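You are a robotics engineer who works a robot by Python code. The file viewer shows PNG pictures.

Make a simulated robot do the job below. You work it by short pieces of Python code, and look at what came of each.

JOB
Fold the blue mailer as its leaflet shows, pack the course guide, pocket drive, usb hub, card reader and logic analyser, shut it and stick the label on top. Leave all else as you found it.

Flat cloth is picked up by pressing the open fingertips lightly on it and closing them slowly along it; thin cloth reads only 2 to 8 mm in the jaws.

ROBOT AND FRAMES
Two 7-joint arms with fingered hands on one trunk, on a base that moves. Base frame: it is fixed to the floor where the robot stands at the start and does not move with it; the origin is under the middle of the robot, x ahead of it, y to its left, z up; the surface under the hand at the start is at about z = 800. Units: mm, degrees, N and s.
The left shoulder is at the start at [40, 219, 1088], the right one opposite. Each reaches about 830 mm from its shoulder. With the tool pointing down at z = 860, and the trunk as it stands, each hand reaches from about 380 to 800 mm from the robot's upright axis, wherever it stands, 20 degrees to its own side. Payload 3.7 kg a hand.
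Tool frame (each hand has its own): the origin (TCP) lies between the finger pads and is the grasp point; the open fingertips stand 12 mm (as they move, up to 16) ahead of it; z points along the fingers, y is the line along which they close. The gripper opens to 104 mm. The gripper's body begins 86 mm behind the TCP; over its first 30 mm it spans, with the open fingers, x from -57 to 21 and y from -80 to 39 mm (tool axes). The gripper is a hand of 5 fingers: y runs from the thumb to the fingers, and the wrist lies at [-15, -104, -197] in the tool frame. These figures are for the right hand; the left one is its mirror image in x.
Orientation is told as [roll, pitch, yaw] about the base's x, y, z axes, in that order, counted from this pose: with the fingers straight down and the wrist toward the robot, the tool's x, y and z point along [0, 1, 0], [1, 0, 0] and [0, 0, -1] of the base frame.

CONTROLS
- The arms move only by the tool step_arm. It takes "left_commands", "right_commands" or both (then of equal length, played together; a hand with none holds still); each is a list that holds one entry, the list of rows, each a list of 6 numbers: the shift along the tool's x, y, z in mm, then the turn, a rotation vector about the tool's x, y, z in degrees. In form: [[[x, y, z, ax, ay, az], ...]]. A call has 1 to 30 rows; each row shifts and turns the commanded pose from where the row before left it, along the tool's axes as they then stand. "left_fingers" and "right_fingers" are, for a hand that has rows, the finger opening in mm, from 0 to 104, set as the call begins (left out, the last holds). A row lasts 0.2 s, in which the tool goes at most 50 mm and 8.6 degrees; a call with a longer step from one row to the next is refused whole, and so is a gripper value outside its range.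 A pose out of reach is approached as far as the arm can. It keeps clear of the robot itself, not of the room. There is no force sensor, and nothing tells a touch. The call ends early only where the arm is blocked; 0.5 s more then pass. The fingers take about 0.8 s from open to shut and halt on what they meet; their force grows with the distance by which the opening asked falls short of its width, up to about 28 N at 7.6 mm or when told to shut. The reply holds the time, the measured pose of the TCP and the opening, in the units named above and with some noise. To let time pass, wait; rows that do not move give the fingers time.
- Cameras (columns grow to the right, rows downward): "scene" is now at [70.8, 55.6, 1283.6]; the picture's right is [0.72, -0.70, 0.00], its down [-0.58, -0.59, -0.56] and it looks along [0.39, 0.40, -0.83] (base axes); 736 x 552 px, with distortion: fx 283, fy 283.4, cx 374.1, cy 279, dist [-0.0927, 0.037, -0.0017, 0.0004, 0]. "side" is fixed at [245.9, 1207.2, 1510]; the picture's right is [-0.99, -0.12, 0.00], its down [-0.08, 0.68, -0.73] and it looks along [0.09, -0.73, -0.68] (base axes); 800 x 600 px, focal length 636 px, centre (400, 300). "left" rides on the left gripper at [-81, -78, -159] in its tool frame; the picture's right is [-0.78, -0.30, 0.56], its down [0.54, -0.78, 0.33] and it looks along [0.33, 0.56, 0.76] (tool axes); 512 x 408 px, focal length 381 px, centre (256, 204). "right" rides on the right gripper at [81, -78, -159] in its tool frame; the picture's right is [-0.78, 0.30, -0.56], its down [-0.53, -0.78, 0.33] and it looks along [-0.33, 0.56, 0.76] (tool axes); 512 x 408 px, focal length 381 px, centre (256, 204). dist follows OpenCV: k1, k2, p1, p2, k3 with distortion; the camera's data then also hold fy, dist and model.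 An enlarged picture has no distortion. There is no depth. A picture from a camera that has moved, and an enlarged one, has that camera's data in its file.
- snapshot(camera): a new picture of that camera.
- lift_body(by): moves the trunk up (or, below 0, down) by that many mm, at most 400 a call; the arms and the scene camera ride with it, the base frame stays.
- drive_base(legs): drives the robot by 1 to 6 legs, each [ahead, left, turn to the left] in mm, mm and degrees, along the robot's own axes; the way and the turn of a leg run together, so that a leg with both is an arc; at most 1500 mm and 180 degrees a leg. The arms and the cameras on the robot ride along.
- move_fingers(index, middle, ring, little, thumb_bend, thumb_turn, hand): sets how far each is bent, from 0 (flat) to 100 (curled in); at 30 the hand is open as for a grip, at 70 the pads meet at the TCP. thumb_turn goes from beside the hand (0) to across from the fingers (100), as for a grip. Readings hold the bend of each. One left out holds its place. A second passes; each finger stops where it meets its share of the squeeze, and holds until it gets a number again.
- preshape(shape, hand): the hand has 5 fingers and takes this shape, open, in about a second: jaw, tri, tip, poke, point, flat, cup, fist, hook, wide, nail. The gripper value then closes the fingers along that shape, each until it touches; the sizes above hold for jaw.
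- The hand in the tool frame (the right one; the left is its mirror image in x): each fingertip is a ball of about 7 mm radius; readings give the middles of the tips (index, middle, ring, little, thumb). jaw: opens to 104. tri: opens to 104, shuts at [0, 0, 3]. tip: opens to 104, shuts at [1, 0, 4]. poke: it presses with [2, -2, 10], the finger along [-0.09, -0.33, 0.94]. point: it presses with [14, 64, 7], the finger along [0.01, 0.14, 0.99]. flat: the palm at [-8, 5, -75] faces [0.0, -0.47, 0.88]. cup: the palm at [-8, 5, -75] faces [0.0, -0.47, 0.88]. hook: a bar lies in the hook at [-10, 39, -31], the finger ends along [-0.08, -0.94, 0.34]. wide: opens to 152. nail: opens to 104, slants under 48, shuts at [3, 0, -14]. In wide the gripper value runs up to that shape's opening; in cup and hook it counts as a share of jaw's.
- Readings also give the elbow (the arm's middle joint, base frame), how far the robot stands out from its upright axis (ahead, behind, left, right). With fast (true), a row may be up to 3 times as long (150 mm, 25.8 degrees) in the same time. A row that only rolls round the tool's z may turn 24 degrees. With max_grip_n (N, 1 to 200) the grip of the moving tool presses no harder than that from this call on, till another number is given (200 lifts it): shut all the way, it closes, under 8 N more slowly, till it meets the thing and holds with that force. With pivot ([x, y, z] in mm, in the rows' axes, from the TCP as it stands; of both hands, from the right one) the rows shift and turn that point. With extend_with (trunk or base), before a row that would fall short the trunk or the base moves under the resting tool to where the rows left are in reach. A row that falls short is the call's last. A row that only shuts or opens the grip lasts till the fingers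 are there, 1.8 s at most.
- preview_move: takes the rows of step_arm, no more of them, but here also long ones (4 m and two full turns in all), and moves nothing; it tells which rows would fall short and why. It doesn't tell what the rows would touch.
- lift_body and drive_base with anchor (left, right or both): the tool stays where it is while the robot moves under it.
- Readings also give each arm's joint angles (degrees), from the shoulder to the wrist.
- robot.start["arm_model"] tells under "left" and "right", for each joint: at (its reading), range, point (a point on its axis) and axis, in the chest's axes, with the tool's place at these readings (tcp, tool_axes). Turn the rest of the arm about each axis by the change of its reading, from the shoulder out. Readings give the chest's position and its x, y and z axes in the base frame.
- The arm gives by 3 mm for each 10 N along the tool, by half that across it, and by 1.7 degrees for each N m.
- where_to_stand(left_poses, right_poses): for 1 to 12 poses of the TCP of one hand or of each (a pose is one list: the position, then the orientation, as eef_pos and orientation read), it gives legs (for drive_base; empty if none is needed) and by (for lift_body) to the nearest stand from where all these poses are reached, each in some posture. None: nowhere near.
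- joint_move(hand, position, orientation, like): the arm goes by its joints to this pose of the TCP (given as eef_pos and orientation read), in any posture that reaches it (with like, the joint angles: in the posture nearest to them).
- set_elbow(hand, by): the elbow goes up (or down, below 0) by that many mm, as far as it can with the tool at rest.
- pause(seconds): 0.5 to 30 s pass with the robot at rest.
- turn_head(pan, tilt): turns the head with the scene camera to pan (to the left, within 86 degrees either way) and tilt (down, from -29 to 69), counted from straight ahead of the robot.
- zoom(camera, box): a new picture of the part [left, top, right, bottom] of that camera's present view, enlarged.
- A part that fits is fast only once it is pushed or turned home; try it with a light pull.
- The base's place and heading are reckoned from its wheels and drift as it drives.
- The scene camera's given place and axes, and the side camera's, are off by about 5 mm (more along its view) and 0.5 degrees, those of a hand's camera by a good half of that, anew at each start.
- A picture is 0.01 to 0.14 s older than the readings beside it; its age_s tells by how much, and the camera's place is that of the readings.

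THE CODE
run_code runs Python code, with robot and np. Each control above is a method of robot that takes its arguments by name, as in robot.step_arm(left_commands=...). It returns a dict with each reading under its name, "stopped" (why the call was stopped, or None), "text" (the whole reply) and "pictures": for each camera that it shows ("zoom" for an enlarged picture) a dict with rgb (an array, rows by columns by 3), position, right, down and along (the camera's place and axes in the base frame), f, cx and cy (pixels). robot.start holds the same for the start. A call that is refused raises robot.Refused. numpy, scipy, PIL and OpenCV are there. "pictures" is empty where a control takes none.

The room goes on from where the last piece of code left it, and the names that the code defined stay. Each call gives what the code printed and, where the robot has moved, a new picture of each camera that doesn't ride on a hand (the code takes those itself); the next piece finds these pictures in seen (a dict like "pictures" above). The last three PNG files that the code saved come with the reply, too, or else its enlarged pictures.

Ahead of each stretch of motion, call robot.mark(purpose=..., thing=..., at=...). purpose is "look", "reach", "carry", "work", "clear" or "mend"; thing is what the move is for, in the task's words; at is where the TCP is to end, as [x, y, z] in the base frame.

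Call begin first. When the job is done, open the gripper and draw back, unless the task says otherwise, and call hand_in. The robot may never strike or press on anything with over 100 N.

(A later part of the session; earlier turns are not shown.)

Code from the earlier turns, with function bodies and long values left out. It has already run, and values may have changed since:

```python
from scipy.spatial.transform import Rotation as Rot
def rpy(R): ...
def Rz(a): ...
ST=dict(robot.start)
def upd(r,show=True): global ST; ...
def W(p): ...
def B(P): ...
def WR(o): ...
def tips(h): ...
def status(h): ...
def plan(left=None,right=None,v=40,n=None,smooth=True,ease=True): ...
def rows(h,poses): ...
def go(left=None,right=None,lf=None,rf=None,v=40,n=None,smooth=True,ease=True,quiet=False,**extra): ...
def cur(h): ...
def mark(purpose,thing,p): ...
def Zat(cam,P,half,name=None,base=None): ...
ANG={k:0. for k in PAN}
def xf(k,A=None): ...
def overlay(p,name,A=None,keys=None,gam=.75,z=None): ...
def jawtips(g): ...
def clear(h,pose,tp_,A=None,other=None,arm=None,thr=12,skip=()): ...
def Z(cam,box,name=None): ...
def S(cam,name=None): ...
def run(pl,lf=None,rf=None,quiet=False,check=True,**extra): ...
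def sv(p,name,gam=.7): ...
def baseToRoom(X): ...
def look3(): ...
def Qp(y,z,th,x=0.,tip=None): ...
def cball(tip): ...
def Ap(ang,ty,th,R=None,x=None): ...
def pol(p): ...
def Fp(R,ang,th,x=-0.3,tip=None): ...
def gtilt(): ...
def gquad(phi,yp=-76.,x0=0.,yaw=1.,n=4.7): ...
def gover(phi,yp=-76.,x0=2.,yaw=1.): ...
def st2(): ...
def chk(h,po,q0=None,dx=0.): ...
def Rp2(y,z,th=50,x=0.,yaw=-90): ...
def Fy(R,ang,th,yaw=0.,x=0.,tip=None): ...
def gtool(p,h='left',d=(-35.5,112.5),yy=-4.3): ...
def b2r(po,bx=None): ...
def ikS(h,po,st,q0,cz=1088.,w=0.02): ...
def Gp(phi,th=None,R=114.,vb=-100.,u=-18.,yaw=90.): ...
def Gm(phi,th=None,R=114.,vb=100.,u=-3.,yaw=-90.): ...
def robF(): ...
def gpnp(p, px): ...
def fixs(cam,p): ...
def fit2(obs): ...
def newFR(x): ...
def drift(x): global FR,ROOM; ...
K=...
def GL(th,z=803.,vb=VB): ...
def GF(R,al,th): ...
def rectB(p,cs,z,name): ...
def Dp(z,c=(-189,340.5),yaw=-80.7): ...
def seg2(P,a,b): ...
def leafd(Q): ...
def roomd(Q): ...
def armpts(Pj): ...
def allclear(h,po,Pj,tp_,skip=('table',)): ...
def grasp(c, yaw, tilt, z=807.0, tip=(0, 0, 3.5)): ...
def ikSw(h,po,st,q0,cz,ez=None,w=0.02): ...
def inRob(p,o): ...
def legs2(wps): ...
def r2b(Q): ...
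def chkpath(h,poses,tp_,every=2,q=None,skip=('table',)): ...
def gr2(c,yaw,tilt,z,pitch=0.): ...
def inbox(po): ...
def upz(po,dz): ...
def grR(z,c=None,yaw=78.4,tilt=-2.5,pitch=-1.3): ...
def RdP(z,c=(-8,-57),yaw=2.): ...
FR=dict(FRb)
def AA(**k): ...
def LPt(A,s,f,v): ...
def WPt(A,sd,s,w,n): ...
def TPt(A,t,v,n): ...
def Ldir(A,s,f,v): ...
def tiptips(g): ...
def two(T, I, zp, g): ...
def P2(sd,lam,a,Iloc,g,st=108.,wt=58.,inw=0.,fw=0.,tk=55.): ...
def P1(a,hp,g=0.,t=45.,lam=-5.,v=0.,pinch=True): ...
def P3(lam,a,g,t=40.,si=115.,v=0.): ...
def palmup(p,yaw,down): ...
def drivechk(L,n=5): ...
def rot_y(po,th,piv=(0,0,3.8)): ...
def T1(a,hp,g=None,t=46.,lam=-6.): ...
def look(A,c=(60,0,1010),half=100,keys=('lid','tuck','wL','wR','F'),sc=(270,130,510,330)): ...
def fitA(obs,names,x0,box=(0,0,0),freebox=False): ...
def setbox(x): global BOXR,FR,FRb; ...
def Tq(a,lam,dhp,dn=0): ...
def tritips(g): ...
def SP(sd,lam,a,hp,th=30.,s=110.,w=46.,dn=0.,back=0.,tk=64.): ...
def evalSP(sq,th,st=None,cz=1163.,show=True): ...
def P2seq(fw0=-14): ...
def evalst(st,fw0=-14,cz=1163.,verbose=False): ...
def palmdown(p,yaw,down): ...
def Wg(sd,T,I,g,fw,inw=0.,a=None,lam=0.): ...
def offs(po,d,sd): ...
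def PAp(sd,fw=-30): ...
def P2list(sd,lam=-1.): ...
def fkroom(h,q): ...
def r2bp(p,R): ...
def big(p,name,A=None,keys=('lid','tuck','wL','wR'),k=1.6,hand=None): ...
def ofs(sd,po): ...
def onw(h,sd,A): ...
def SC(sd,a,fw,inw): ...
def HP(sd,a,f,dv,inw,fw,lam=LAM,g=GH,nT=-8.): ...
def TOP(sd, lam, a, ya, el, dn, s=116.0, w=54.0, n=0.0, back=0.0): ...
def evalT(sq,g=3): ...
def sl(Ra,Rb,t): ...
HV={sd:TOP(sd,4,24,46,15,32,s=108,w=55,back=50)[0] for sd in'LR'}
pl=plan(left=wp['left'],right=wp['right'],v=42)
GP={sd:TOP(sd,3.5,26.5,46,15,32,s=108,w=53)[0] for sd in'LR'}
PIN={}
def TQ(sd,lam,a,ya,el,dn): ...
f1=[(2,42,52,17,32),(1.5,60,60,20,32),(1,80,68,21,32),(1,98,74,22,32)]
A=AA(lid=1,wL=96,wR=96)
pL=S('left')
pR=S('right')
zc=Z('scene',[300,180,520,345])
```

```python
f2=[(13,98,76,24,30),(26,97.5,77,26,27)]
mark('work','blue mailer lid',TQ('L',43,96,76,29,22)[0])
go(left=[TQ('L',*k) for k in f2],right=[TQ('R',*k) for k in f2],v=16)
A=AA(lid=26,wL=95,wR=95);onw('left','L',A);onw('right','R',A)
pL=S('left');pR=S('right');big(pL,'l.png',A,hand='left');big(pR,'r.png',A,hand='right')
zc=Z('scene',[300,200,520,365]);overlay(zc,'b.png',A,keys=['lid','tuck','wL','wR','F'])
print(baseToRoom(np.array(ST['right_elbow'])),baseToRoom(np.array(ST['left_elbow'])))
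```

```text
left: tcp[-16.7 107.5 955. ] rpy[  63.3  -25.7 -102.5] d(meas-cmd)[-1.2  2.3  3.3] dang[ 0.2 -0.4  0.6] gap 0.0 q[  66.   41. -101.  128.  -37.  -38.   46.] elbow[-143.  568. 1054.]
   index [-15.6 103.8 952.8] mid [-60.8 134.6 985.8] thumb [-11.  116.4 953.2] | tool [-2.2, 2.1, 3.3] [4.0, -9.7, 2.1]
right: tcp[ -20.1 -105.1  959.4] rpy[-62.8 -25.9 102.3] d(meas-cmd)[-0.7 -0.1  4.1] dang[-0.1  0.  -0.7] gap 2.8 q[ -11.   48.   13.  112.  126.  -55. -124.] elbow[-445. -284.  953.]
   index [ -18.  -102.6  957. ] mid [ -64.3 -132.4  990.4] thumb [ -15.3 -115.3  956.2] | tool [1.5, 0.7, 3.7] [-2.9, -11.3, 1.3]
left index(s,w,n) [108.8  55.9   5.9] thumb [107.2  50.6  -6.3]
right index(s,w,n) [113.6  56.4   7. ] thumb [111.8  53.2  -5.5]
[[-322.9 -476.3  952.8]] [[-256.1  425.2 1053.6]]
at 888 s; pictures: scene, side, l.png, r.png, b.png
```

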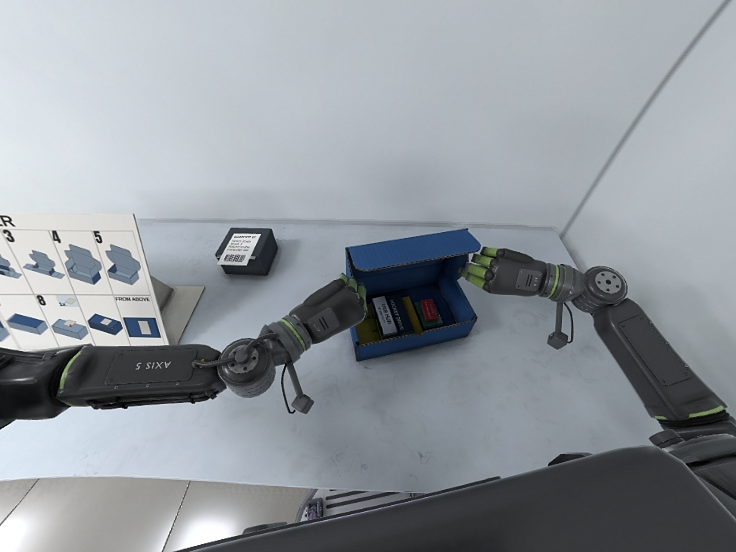

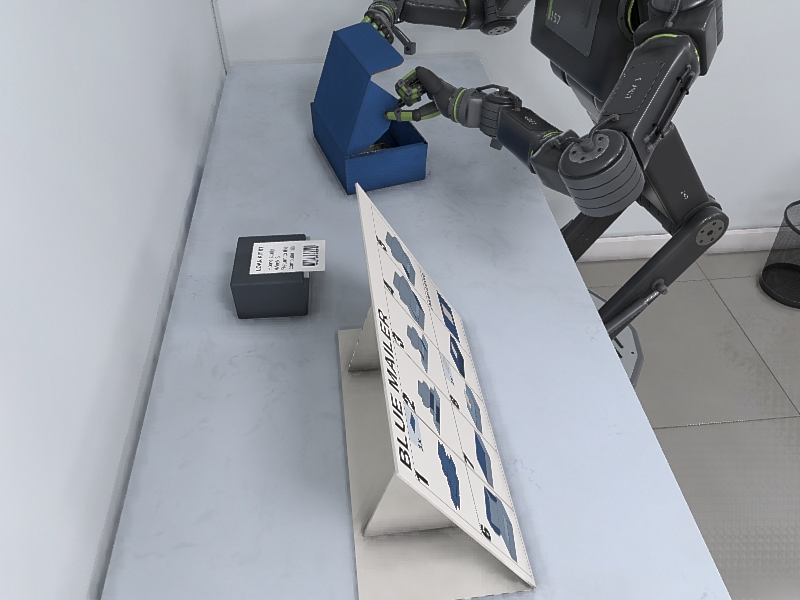

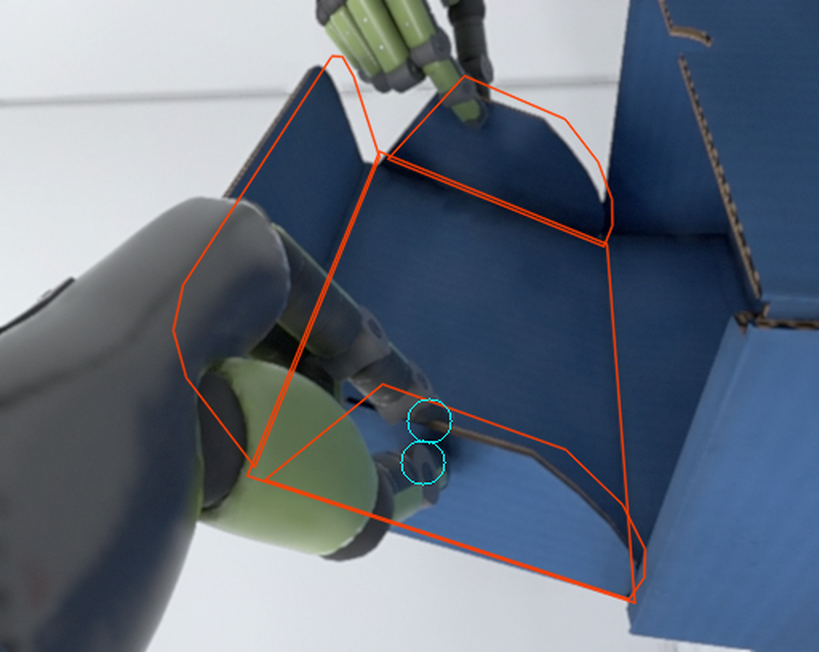

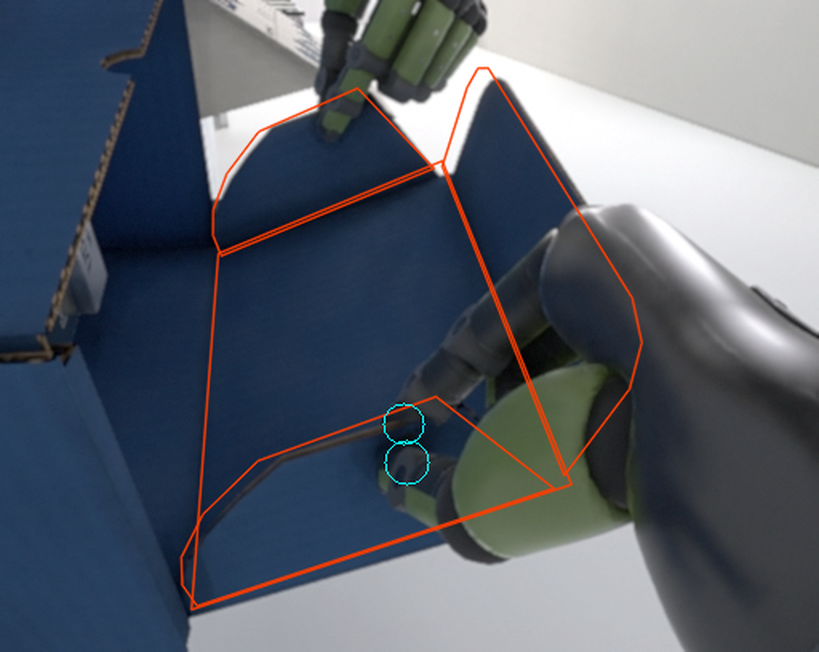

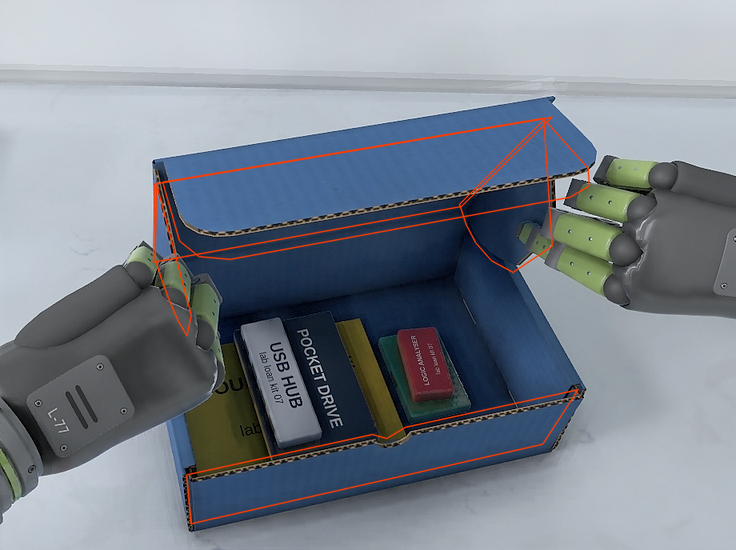

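```python
k=1/1.6
ob=[(pL,np.array((533,453))*k,('wL',227,184)),(pL,np.array((545,118))*k,('wR',227,-184,803)),(pR,np.array((281,459))*k,('wR',227,-184)),(pR,np.array((277,127))*k,('wL',227,184,803)),
(pL,np.array((632,632))*k,K['tBL']),(pR,np.array((186,645))*k,K['tBR']),(zc,(154,161),('lid',320,114.5,800)),(zc,(554,97),('lid',320,-114.5,800)),(zc,(191,531),K['bFL']),(zc,(553,451),K['bFR']),(zc,(455,276),K['iBR']),(zc,(512,271),('wR',227,-184))]
x=fitA(ob,['lid','wL','wR'],[22,95,95],freebox=True)
setbox(x[3:]);ANG.update(lid=float(x[0]),wL=float(x[1]),wR=float(x[2]));onw('left','L',AA());onw('right','R',AA())
zl=Z('left',[200,200,400,360]);big(zl,'l.png',hand='left',k=1.4);zr=Z('right',[112,200,312,360]);big(zr,'r.png',hand='right',k=1.4)
```

```text
['lid', 'wL', 'wR'] [21.3 92.2 98.8 -4.6 -1.9 -0.3] res [ 2.4  0.1  3.1  0.4  0.2 -2.4 -3.3  0.3  0.1 -0.5  2.4  1.8 -0.3 -1.8 -0.9 -1.8 -2.   2.9  1.4  1.9 -0.6 -0.3  1.7 -2.8]
box in room [ 27.4 -88.5  15. ]
left index(s,w,n) [102.5  60.5   6.6] thumb [101.2  55.7  -5.8]
right index(s,w,n) [106.8  61.3   4.4] thumb [105.2  57.2  -7.8]
at 888 s; pictures: l.png, r.png
```

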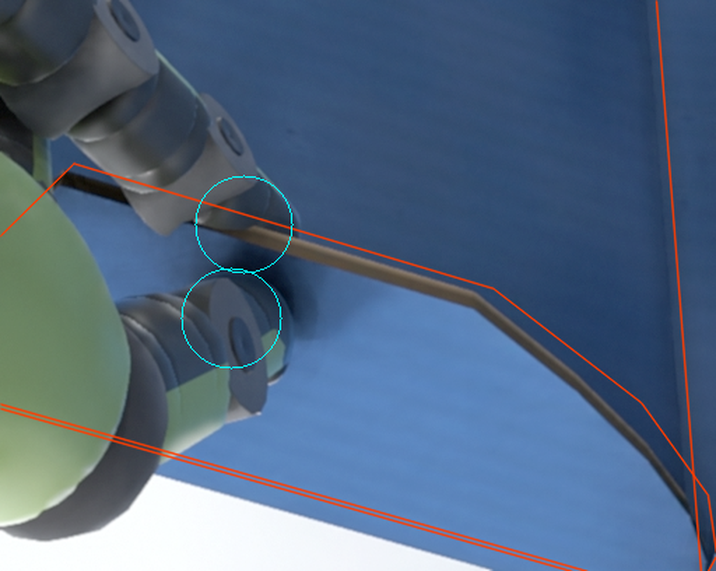

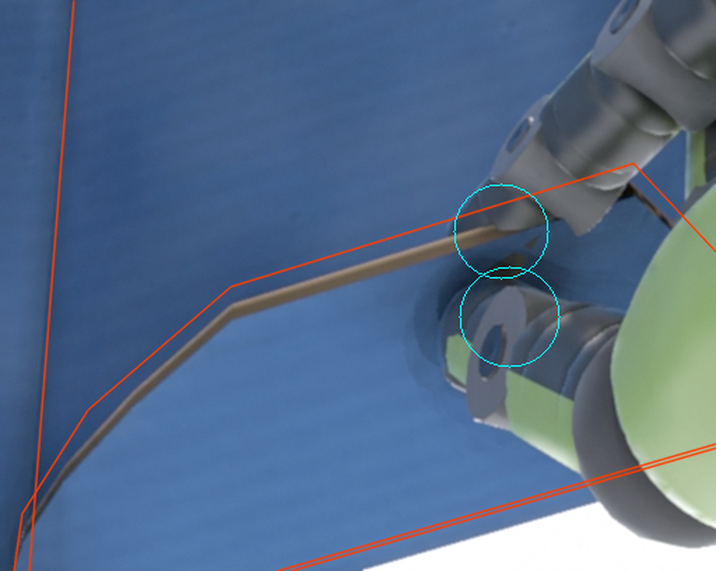

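```python
REF={}
for sd,h in(('L','left'),('R','right')):
    c=tips(h)[[0,4]].mean(0);REF[sd]=(c,cur(h),TOP(sd,26,97,77,26,27)[0][1])
def TR(sd,dl,ya,el,dn,dv=0.):
    c,(pc,Rc_),Rref=REF[sd];Hh=LPt(AA(),0,0,0);Rl=Rot.from_euler('y',-dl,degrees=True).as_matrix();c2=Hh+Rl@(c-Hh)+[0,dv*(1 if sd=='L' else -1),0]
    R=TOP(sd,26,97,ya,el,dn)[0][1];return c2+R@(Rc_.T@(pc-c)),R
f3=[(11,78,28,24,.5),(23,78,30,21,1.5)]
for sd,h in(('L','left'),('R','right')):
    po=TR(sd,*f3[-1]);print(po[0].round(),clear(h,po,tiptips(3),AA(lid=43,wL=93,wR=93),thr=25,skip=('floor','w'+sd)))
mark('work','blue mailer lid',TR('L',*f3[-1])[0])
go(left=[TR('L',*k) for k in f3],right=[TR('R',*k) for k in f3],lf=0,rf=0,v=14,max_grip_n=24)
A=AA(lid=42,wL=93,wR=95);onw('left','L',A);onw('right','R',A)
pL=S('left');pR=S('right');big(pL,'l.png',A,hand='left');big(pR,'r.png',A,hand='right')
zc=Z('scene',[300,215,520,380]);overlay(zc,'b.png',A,keys=['lid','tuck','wL','wR','F'])
print(baseToRoom(np.array(ST['right_elbow'])),baseToRoom(np.array(ST['left_elbow'])))
```

```text
[-33. 108. 911.] {'sL:thumb': 11, 'oL:thumb': 12, 'tuck:ring': 13, 'eFL:thumb': 14, 'iL:thumb': 14, 'tuck:little': 15, 'tuck:palm': 16, 'sL:thumbtip': 17, 'iL:thumbtip': 18, 'tuck:middle': 20, 'oL:thumbtip': 20, 'eFL:thumbtip': 21}
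[ -37. -104.  913.] {'tuck:ring': 9, 'tuck:little': 10, 'sR:thumb': 13, 'tuck:palm': 14, 'oR:thumb': 14, 'eFR:thumb': 15, 'iR:thumb': 15, 'tuck:middle': 18, 'sR:thumbtip': 20, 'iR:thumbtip': 21, 'eFR:thumbtip': 23, 'oR:thumbtip': 24}
left: tcp[-34.7 109.4 912.3] rpy[  69.2  -29.9 -101.6] d(meas-cmd)[-1.8  1.1  1.7] dang[ 0.  -0.3  0.5] gap 0.0 q[ 50.  39. -99. 124. -60. -43.  52.] elbow[-179.  564.  992.]
   index [-32.7 106.8 909.4] mid [-82.5 136.  937.3] thumb [-29.5 118.2 911.1] | tool [-2.5, 0.4, 3.6] [4.7, -9.0, 1.8]
right: tcp[ -39.3 -107.   916.6] rpy[-69.3 -30.  101.2] d(meas-cmd)[-2.4 -2.6  3.7] dang[ 0.1 -0.4 -1. ] gap 0.0 q[ -19.   36.   17.  110.  128.  -57. -138.] elbow[-480. -233.  918.]
   index [ -37.2 -104.5  913.7] mid [ -87.8 -133.4  941.3] thumb [ -34.6 -115.3  914.7] | tool [2.4, 0.3, 3.7] [-3.8, -8.8, 1.8]
left index(s,w,n) [98.9 65.1  4.3] thumb [98.  61.  -6.9]
right index(s,w,n) [105.1  65.9   4.3] thumb [104.1  62.3  -6.2]
[[-376.  -437.   918.1]] [[-290.8  410.5  992.4]]
at 889 s; pictures: scene, side, l.png, r.png, b.png
```

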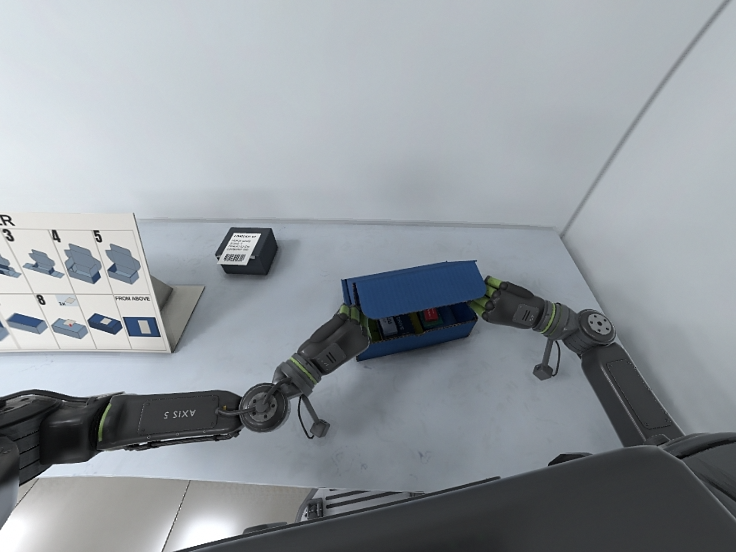

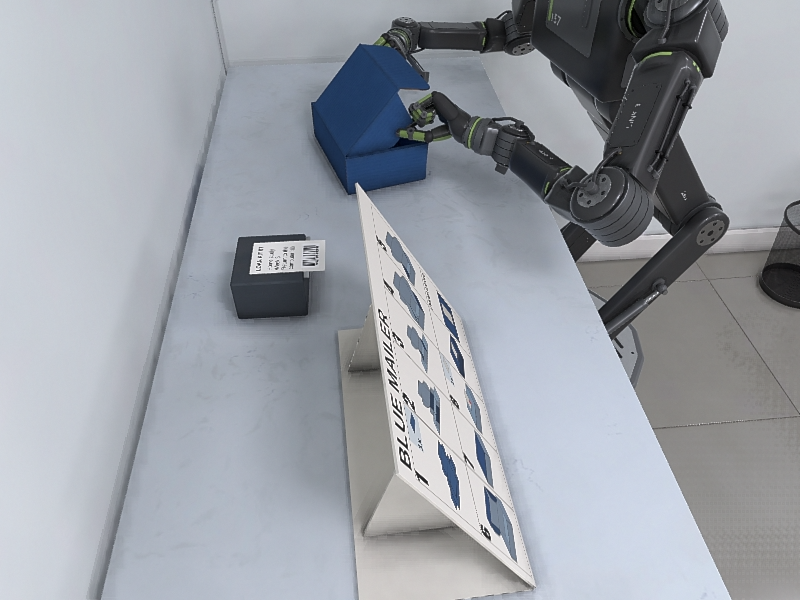

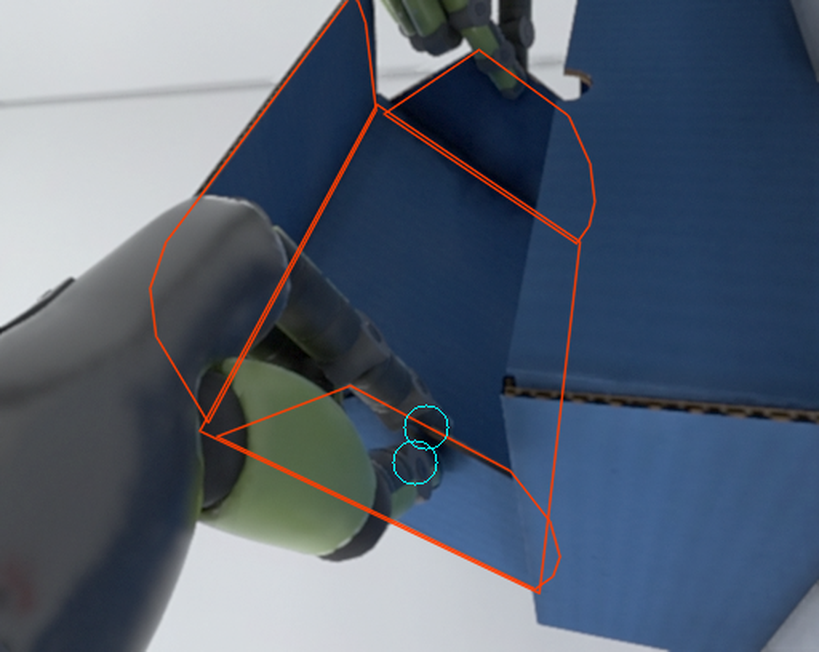

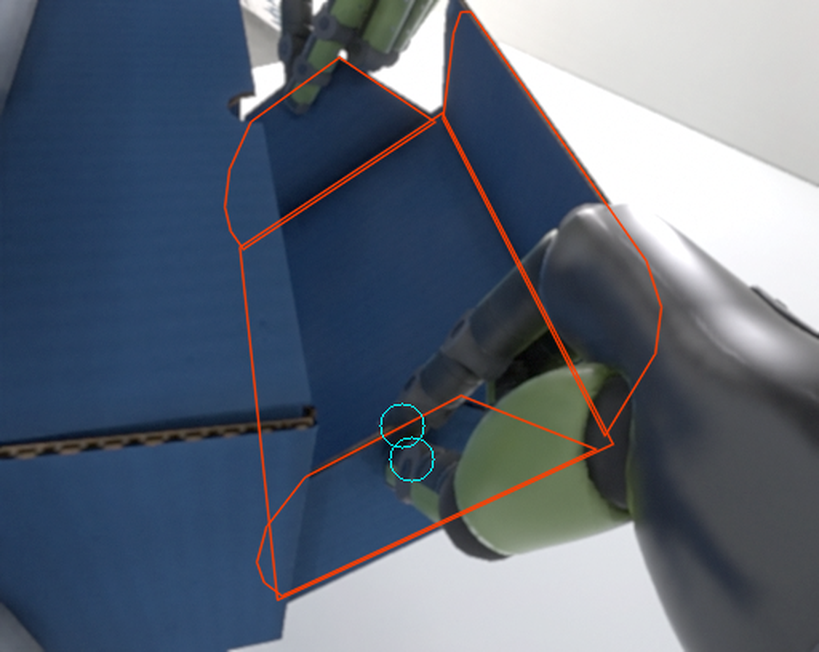

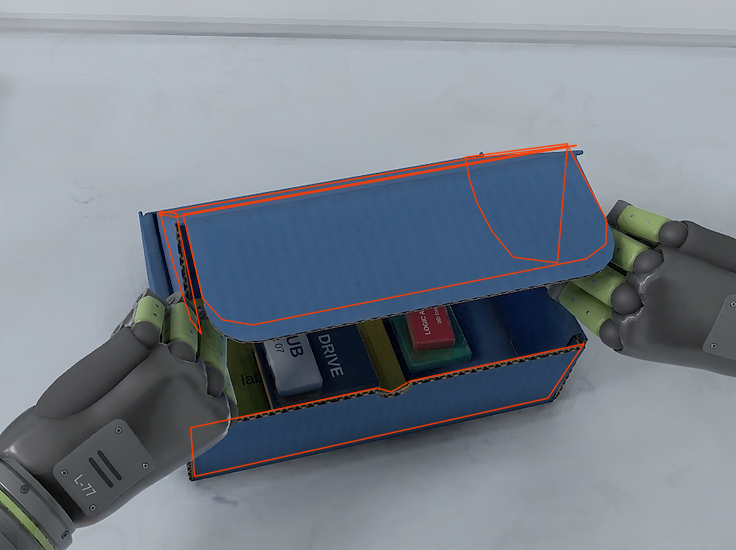

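```python
zs=Zat('side',W([0,0,910]),100);sv(zs,'a2.png')
x=fitA([(pL,np.array((510,470))*k,('wL',227,184)),(pR,np.array((308,476))*k,('wR',227,-184)),(pL,np.array((538,622))*k,K['tBL']) ,(zc,(174,217),('lid',320,114.5,800)),(zc,(582,151),('lid',320,-114.5,800)),(zc,(191,481),K['bFL']),(zc,(553,401),K['bFR']),(zc,(139,212),K['tBL']),(zc,(228,340),('tuck',387,89)),(zc,(605,266),('tuck',381,-103))][:2]+[(zc,(174,217),('lid',320,114.5,800)),(zc,(582,151),('lid',320,-114.5,800)),(zc,(191,481),K['bFL']),(zc,(553,401),K['bFR']),(zc,(139,212),K['tBL']),(zc,(605,266),('tuck',381,-103))],['lid','tuck','wL','wR'],[44,56,93,95],freebox=True)
overlay(zs,'a.png',AA(lid=44,tuck=57,wL=92,wR=95),keys=['lid','tuck','wL','F'])
```

```text
['lid', 'tuck', 'wL', 'wR'] [43.4 64.3 93.8 96.1 -1.2 -0.8 -0.6] res [ 2.3  0.3 -3.3  0.3  1.2  0.5  0.1 -1.3 -1.9  1.2  2.5  2.5  0.5 -0.2 -2.1 -2.6]
at 889 s; pictures: a2.png, a.png
```

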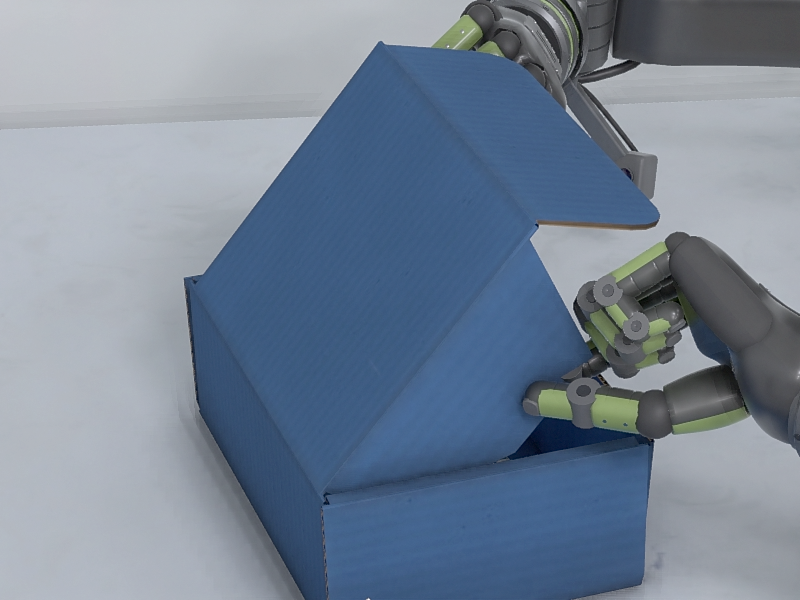

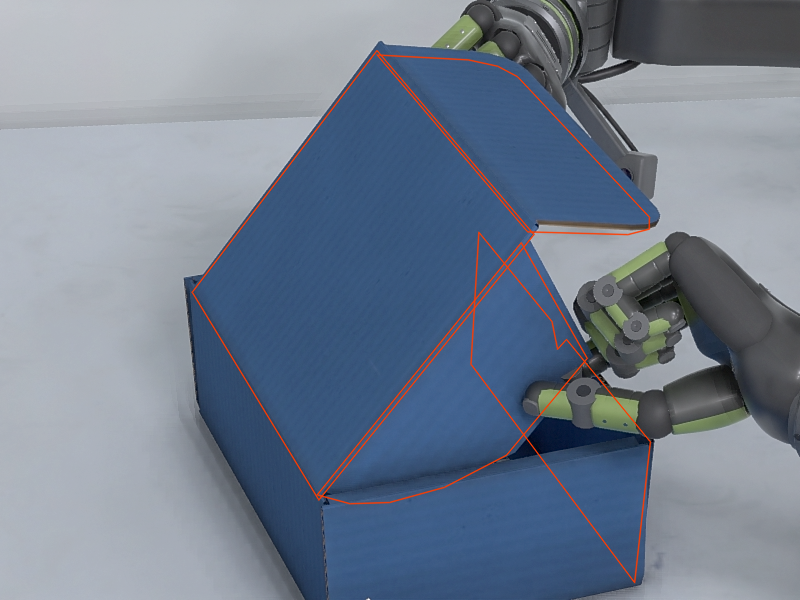

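```python
setbox([-1.2,-0.8,-0.4]);ANG.update(lid=44.,tuck=58.,wL=91.,wR=93.)
def Q3(lam,a,t=37.,si=118.,th=-12.,v=0.,pen=0.):
    A=AA(lid=lam,tuck=a);T=TPt(A,t+2,v,-9.5+pen);I=LPt(A,si,-9.5+pen,v);g=np.linalg.norm(I-T)-14.6
    y=(I-T)/np.linalg.norm(I-T);z=np.cross([0,1.,0],y);z*=-np.sign(z[2]);R=np.c_[np.cross(y,z),y,z]@Rot.from_euler('y',th,degrees=True).as_matrix()
    return ((T+I)/2-R@[1.,0,3.6],R),A,g
for k3 in[(44,58),(46,80),(50,106),(62,106),(71,106)]:
    po,A,g=Q3(*k3);print(k3,'g%.0f'%g,po[0].round(),rpy(po[1]).round(),clear('left',po,jawtips(g),A,thr=8,skip=('floor',)))
pc,Rc_=cur('left');q3=Q3(44,58)[0];Hq=(q3[0]+[0,0,48],q3[1])
p1=pc-Rc_[:,2]*38+[0,4,0]
wl=[(p1,Rc_),(p1+[-22,50,38],sl(Rc_,Hq[1],.12)),(np.array([-88,150,1022.]),sl(Rc_,Hq[1],.5)),(np.array([-52,55,1042.]),sl(Rc_,Hq[1],.88)),Hq]
pl=plan(left=wl,v=44);n=len(pl['left']);print(n,p1)
oth=('right',cur('right'),tiptips(3))
for i in range(n):
    o=(B(pl['left'][i][0]),Rz(-FR['Y'])@pl['left'][i][1]);print(i,o[0].round(),clear('left',o,tiptips(34),AA(),other=oth,thr=18,skip=('floor',)))
print('jaw open',clear('left',Hq,jawtips(104),AA(),other=oth,thr=40))
ps=pl['left']+[(W(p),WR(R)) for p,R in[Q3(*k3)[0] for k3 in[(44,58),(46,80),(50,106),(62,106),(71,106)]]]
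print(robot.preview_move(left_commands=[rows('left',ps)])['text'][:400]);chkpath('left',ps,jawtips(60),every=2)
```

```text
box in room [ 26.5 -89.6  14.6]
(44, 58) g64 [-29.  -0. 986.] [-12.  17.   0.] {'lid:middletip': -1, 'lid:ringtip': 0, 'tuck:thumbtip': 1, 'lid:indextip': 2, 'lid:middle': 6, 'lid:littletip': 7, 'lid:ring': 7, 'tuck:thumb': 8}
(46, 80) g58 [-32.  -0. 975.] [-12.   5.   0.] {'lid:middletip': -1, 'lid:ringtip': 0, 'tuck:thumbtip': 1, 'lid:indextip': 2, 'lid:littletip': 6, 'lid:middle': 7, 'lid:ring': 7, 'tuck:thumb': 7}
(50, 106) g48 [-34.  -0. 959.] [-12. -12.   0.] {'lid:middletip': 0, 'lid:ringtip': 1, 'tuck:thumbtip': 1, 'lid:indextip': 2, 'lid:littletip': 5, 'lid:middle': 7, 'tuck:thumb': 7, 'lid:ring': 8}
(62, 106) g48 [-48.  -0. 934.] [-12. -24.  -0.] {'lid:middletip': 0, 'lid:ringtip': 1, 'tuck:thumbtip': 1, 'lid:indextip': 2, 'lid:littletip': 5, 'lid:middle': 7, 'tuck:thumb': 7, 'lid:ring': 8}
(71, 106) g48 [-55.  -0. 913.] [-12. -33.   0.] {'lid:middletip': 0, 'lid:ringtip': 1, 'tuck:thumbtip': 1, 'lid:indextip': 2, 'lid:littletip': 5, 'lid:middle': 7, 'tuck:thumb': 7, 'lid:ring': 8}
18 [-65.8 126.7 922.4]
0 [-47. 117. 915.] {'wL:indextip': 11, 'wL:index': 12, 'tuck:ring': 13, 'wL:thumbtip': 14, 'sL:thumbtip': 15, 'wL:middle': 15, 'tuck:middle': 16, 'oL:thumbtip': 16, 'oL:thumb': 17, 'sL:thumb': 17, 'eFL:thumbtip': 18, 'wL:ring': 18}
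1 [-73. 133. 928.] {'wL:indextip': 14, 'tuck:middle': 16}
2 [-86. 167. 950.] {}
3 [-88. 176. 967.] {}
4 [-88. 175. 980.] {}
5 [-88. 171. 993.] {}
6 [ -88.  166. 1004.] {}
7 [ -88.  159. 1013.] {}
8 [ -88.  153. 1020.] {}
9 [ -87.  145. 1025.] {}
10 [ -84.  133. 1030.] {}
11 [ -78.  118. 1035.] {}
12 [ -71.  100. 1038.] {}
13 [ -62.   80. 1041.] {}
14 [ -53.   59. 1042.] {}
15 [ -43.   33. 1040.] {}
16 [ -34.   10. 1036.] {}
17 [ -29.   -0. 1034.] {}
jaw open {}
left hand would fall short: row 4, 5, 6, 7, 8, 9, 10, 11, 12, 13, 14, 15, 16, 17 (row 4: joint 4 at its end (1 is at the shoulder); short by 17.0 mm and 6.0 degrees; another posture of the arm reaches the last pose; with extend_with the robot looks for a place from which the rows are in reach)
left fingertips at the last pose, as now bent (base frame): [[420.0, -20.0, 910.0], [379.0, -14.0, 958.0]
0 [-49.  11. 915.] e0 [42, 42, -92, 126, -61, -38, 48] elb [-317.  413.  978.] {'hand-boxwalls': 16, 'arm-table': 88, 'hand-lid': 109}
2 [-99.  50. 950.] e0 [32, 50, -83, 143, -48, -43, 37] elb [-374.  439.  982.] {'hand-boxwalls': 75, 'arm-table': 124, 'hand-lid': 144}
4 [-102.   57.  980.] e80 [31, 45, -74, 143, -25, -62, 27] elb [-359.  419.  963.] {'hand-boxwalls': 100, 'arm-table': 101, 'hand-lid': 134}
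6 [-101.   48. 1004.] e88 [31, 27, -63, 143, -10, -88, 21] elb [-311.  346.  921.] {'arm-table': 53, 'hand-boxwalls': 112, 'hand-lid': 125}
8 [ -97.   36. 1020.] e44 [35, 7, -55, 143, -5, -111, 21] elb [-260.  250.  910.] {'arm-table': 42, 'hand-lid': 119, 'hand-boxwalls': 122}
10 [ -88.   18. 1030.] e62 [42, -4, -50, 142, 0, -114, 30] elb [-216.  198.  939.] {'arm-table': 71, 'hand-lid': 108, 'hand-boxwalls': 131}
12 [ -67.  -10. 1038.] e0 [96, 14, -82, 128, 57, -98, 96] elb [-148.  308. 1199.] {'hand-lid': 91, 'hand-boxwalls': 143, 'arm-leaflet': 210}
14 [ -40.  -46. 1042.] e0 [108, 9, -91, 111, 75, -83, 102] elb [-152.  278. 1263.] {'hand-lid': 72, 'hand-boxwalls': 150, 'arm-lid': 212}
16 [  -9.  -89. 1036.] e0 [107, 1, -92, 94, 84, -80, 101] elb [-139.  237. 1254.] {'hand-lid': 46, 'hand-boxwalls': 151, 'arm-lid': 172}
18 [ -2. -97. 986.] e0 [100, 0, -94, 92, 79, -78, 103] elb [-130.  230. 1218.] {'hand-lid': 40, 'hand-boxwalls': 106, 'arm-lid': 137}
20 [ -6. -98. 959.] e0 [95, -5, -101, 108, 42, -92, 123] elb [-123.  204. 1186.] {'hand-boxwalls': 60, 'hand-lid': 60, 'arm-lid': 176}
22 [ -27. -104.  913.] e0 [66, -8, -105, 109, -4, -111, 111] elb [-150.  185. 1035.] {'hand-boxwalls': 0, 'hand-lid': 90, 'arm-boxwalls': 128}
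at 889 s; pictures: scene, side
```

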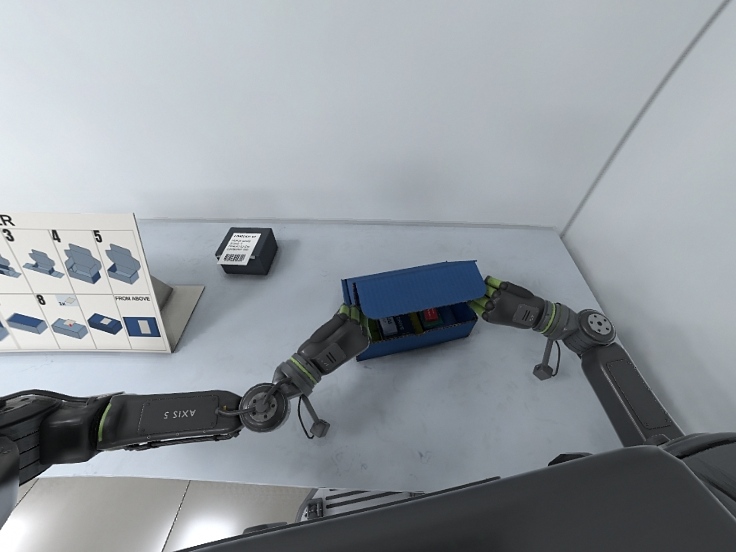

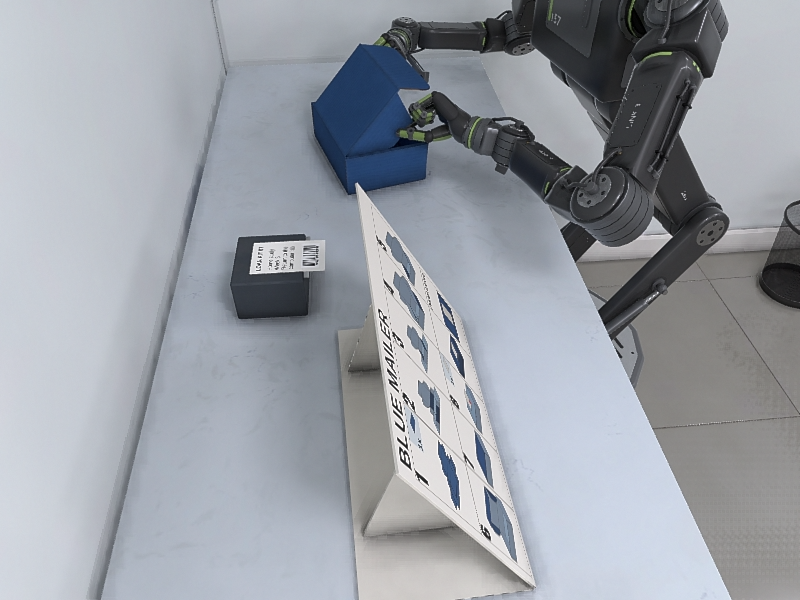

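```python
KW=dict(si=106.,th=-16.,v=4.)
K3=[(44,58),(46,80),(50,107),(62,107),(71,107)]
for k3 in K3:
    po,A,g=Q3(*k3,**KW);print(k3,'g%.0f'%g,po[0].round(),rpy(po[1]).round(),clear('left',po,jawtips(g),A,thr=8,skip=('floor',)))
q3=Q3(44,58,**KW)[0];Hq=(q3[0]+[0,0,42],q3[1])
p1=pc-Rc_[:,2]*26+[0,6,0]
wl=[(p1,Rc_),(np.array([-52,168,935.]),sl(Rc_,Hq[1],.05)),(np.array([-5,185,985.]),sl(Rc_,Hq[1],.3)),(np.array([8,120,1032.]),sl(Rc_,Hq[1],.68)),Hq]
pl=plan(left=wl,v=44);n=len(pl['left']);print(n,p1)
for i in range(n):
    o=(B(pl['left'][i][0]),Rz(-FR['Y'])@pl['left'][i][1]);print(i,o[0].round(),clear('left',o,tiptips(34),AA(),other=oth,thr=18,skip=('floor',)))
print('jaw open',clear('left',Hq,jawtips(104),AA(),other=oth,thr=40))
ps=pl['left']+[(W(p),WR(R)) for p,R in[Q3(*k3,**KW)[0] for k3 in K3]]
print(robot.preview_move(left_commands=[rows('left',ps)])['text'][:400]);chkpath('left',ps,jawtips(60),every=2)
```

```text
(44, 58) g74 [-25.   4. 981.] [-16.  21.  -0.] {'lid:middletip': -2, 'lid:ringtip': -2, 'tuck:thumbtip': 1, 'lid:indextip': 2, 'lid:littletip': 5, 'lid:ring': 5, 'lid:middle': 6, 'tuck:thumb': 8}
(46, 80) g68 [-28.   4. 970.] [-16.  10.  -0.] {'lid:middletip': -2, 'lid:ringtip': -2, 'tuck:thumbtip': 1, 'lid:indextip': 2, 'lid:littletip': 4, 'lid:middle': 6, 'lid:ring': 6, 'tuck:thumb': 7}
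(50, 107) g55 [-29.   4. 955.] [-16.  -5.   0.] {'lid:middletip': -1, 'lid:ringtip': -1, 'tuck:thumbtip': 1, 'lid:indextip': 2, 'lid:littletip': 3, 'lid:middle': 6, 'lid:ring': 6, 'tuck:thumb': 7}
(62, 107) g55 [-42.   4. 931.] [-16. -17.  -0.] {'lid:middletip': -1, 'lid:ringtip': -1, 'tuck:thumbtip': 1, 'lid:indextip': 2, 'lid:littletip': 3, 'lid:middle': 6, 'lid:ring': 6, 'tuck:thumb': 7}
(71, 107) g55 [-49.   4. 911.] [-16. -26.  -0.] {'lid:middletip': -1, 'lid:ringtip': -1, 'tuck:thumbtip': 1, 'lid:indextip': 2, 'lid:littletip': 3, 'lid:middle': 6, 'lid:ring': 6, 'tuck:thumb': 7}
19 [-55.2 124.3 918.7]
0 [-47. 117. 915.] {'wL:indextip': 10, 'wL:index': 12, 'tuck:ring': 13, 'wL:middle': 14, 'sL:thumbtip': 15, 'wL:thumbtip': 15, 'oL:thumbtip': 16, 'tuck:middle': 17, 'oL:thumb': 17, 'sL:thumb': 17, 'wL:ring': 17}
1 [-57. 144. 926.] {'wL:indextip': 3, 'wL:index': 7}
2 [-49. 173. 940.] {}
3 [-37. 182. 954.] {}
4 [-23. 187. 967.] {}
5 [-11. 187. 978.] {}
6 [ -3. 184. 988.] {}
7 [  2. 177. 999.] {}
8 [   6.  168. 1009.] {}
9 [   8.  157. 1018.] {}
10 [   9.  145. 1026.] {}
11 [   9.  131. 1031.] {}
12 [   8.  117. 1032.] {}
13 [   5.  101. 1032.] {}
14 [   0.   81. 1031.] {}
15 [  -7.   57. 1030.] {}
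16 [ -15.   31. 1028.] {}
17 [ -22.   12. 1025.] {}
18 [ -25.    4. 1023.] {}
jaw open {'lid:middletip': 33, 'lid:ringtip': 33, 'lid:indextip': 38, 'lid:ring': 40}
every row is in reach
left fingertips at the last pose, as now bent (base frame): [[423.0, -14.0, 909.0], [387.0, -1.0, 959.0], [376.0, 13.0, 959.0], [369.0, 24.0, 960.0], [413.0, -11.0, 904.0]]
0 [-48.  12. 915.] e0 [42, 42, -92, 126, -61, -38, 49] elb [-317.  414.  978.] {'hand-boxwalls': 16, 'arm-table': 88, 'hand-lid': 108}
2 [-64.  66. 940.] e0 [36, 52, -82, 137, -48, -37, 44] elb [-366.  446.  995.] {'hand-boxwalls': 66, 'hand-lid': 107, 'arm-table': 129}
4 [-43.  85. 967.] e0 [41, 50, -74, 141, -21, -49, 37] elb [-343.  444. 1004.] {'hand-lid': 70, 'hand-boxwalls': 96, 'arm-table': 138}
6 [-22.  87. 988.] e0 [48, 43, -67, 141, 1, -65, 36] elb [-298.  423. 1005.] {'hand-lid': 41, 'hand-boxwalls': 110, 'arm-table': 137}
8 [ -10.   75. 1009.] e0 [57, 33, -64, 137, 16, -82, 43] elb [-242.  390. 1020.] {'hand-lid': 25, 'hand-boxwalls': 117, 'arm-table': 152}
10 [  -2.   53. 1026.] e0 [73, 27, -69, 129, 32, -90, 60] elb [-192.  369. 1085.] {'hand-lid': 18, 'hand-boxwalls': 126, 'arm-leaflet': 172}
12 [   4.   26. 1032.] e0 [90, 23, -80, 120, 50, -87, 79] elb [-168.  351. 1166.] {'hand-lid': 14, 'hand-boxwalls': 134, 'arm-lid': 186}
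14 [   6.  -12. 1031.] e0 [99, 16, -87, 109, 66, -82, 90] elb [-154.  316. 1212.] {'hand-lid': 17, 'hand-boxwalls': 137, 'arm-lid': 165}
16 [   4.  -63. 1028.] e0 [101, 7, -89, 97, 79, -79, 97] elb [-140.  271. 1226.] {'hand-lid': 26, 'hand-boxwalls': 134, 'arm-lid': 151}
18 [   1.  -92. 1023.] e0 [101, 3, -89, 91, 84, -78, 100] elb [-134.  247. 1226.] {'hand-lid': 35, 'hand-boxwalls': 133, 'arm-lid': 143}
20 [ -1. -93. 970.] e0 [96, 2, -94, 100, 65, -78, 112] elb [-129.  245. 1196.] {'hand-lid': 41, 'hand-boxwalls': 86, 'arm-lid': 150}
22 [-15. -96. 931.] e0 [82, -3, -101, 112, 24, -98, 122] elb [-128.  218. 1115.] {'hand-boxwalls': 28, 'hand-lid': 69, 'arm-lid': 154}
23 [-22. -98. 911.] e0 [68, -3, -101, 112, 2, -104, 113] elb [-148.  212. 1042.] {'hand-boxwalls': 2, 'hand-lid': 79, 'arm-boxwalls': 137}
at 889 s; pictures: scene, side
```

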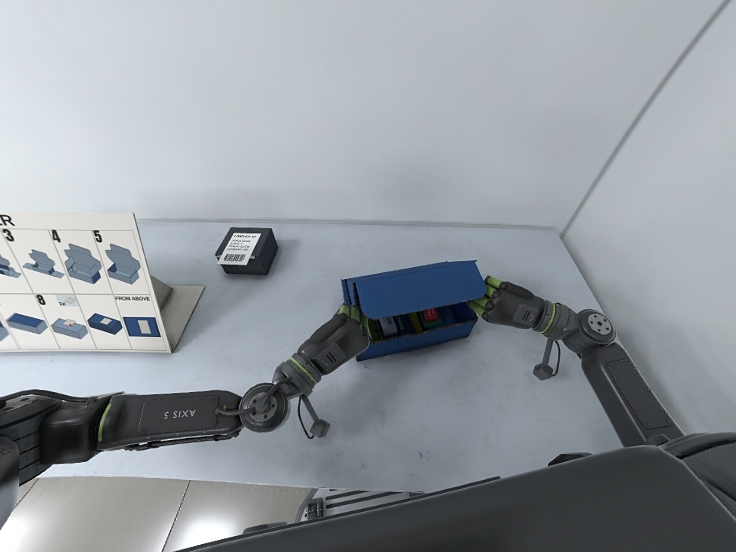

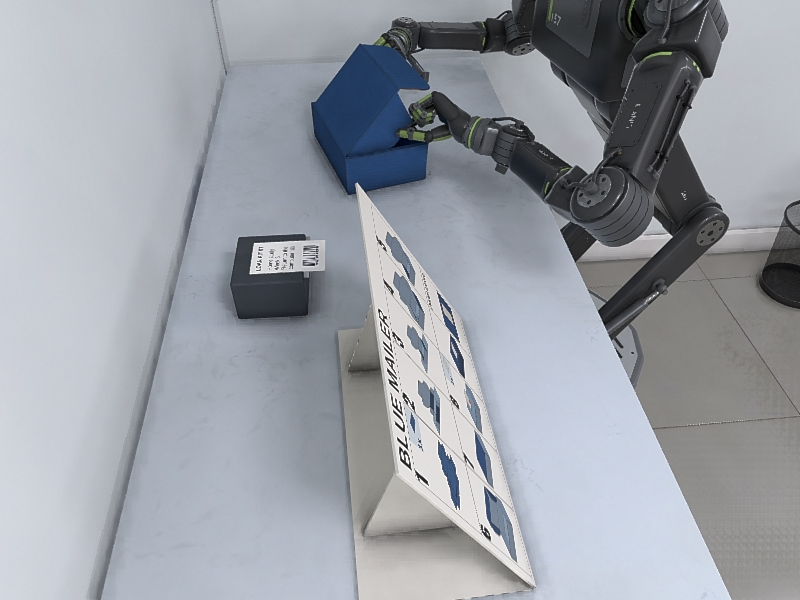

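```python
p1=pc-Rc_[:,2]*34+[0,4,0]
wl=[(p1,Rc_),(np.array([-58,168,936.]),sl(Rc_,Hq[1],.05))]+wl[2:]
pl=plan(left=wl,v=44);n=len(pl['left'])
print([clear('left',(B(p),Rz(-FR['Y'])@R),tiptips(34),AA(),thr=10,skip=('floor',)) for p,R in pl['left'][:4]])
pr,Rr_=cur('right');pl['right']=[(W(pr+[0,-2.,0]),WR(Rr_))]*n
mark('reach','blue mailer lid and tuck flap',q3[0])
run(pl,lf=34,max_grip_n=11)
upd(robot.preshape(shape='jaw',hand='left'));print(ST['left_fingertips']);onw('right','R',AA())
zs=Zat('side',W([0,0,940]),100);overlay(zs,'a.png',AA(),keys=['lid','tuck','wL'])
pR=S('right');big(pR,'r.png',hand='right');pL=S('left');big(pL,'l.png',hand='left')
```

```text
[{}, {'wL:indextip': 6}, {}, {}]
left: tcp[ -26.5    3.7 1023.4] rpy[-16.   21.3   0.2] d(meas-cmd)[-1.4 -0.3 -0.1] dang[-0.   0.1  0.2] gap 32.6 q[ 85.  -1. -70.  90.  68. -97.  96.] elbow[ -66.  348. 1139.]
   index [  -5.6    2.9 1011.4] mid [ -13.9   24.2 1063.7] thumb [ -51.     3.1 1029.9] | tool [0.2, 23.9, 3.7] [0.3, -25.2, 2.9]
right: tcp[ -36.6 -105.6  913.7] rpy[-68.8 -30.  102.3] d(meas-cmd)[-1.6  0.2  0.8] dang[-0.   0.  -0.1] gap 1.3 q[ -19.   37.   17.  110.  128.  -58. -137.] elbow[-475. -240.  916.]
   index [-34.6 -97.4 912.9] mid [ -84.3 -133.1  938.8] thumb [ -36.9 -105.8  912.8] | tool [2.8, 6.2, 5.1] [0.8, -0.6, 0.0]
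[[-4.2, 57.2, 3.0], [11.3, 51.9, 4.2], [27.7, 50.1, 1.7], [44.4, 48.8, -15.2], [0.7, -58.4, 2.0]]
right index(s,w,n) [105.1  61.1  13.7] thumb [106.5  62.4   5.2]
at 894 s; pictures: scene, side, a.png, r.png, l.png
```

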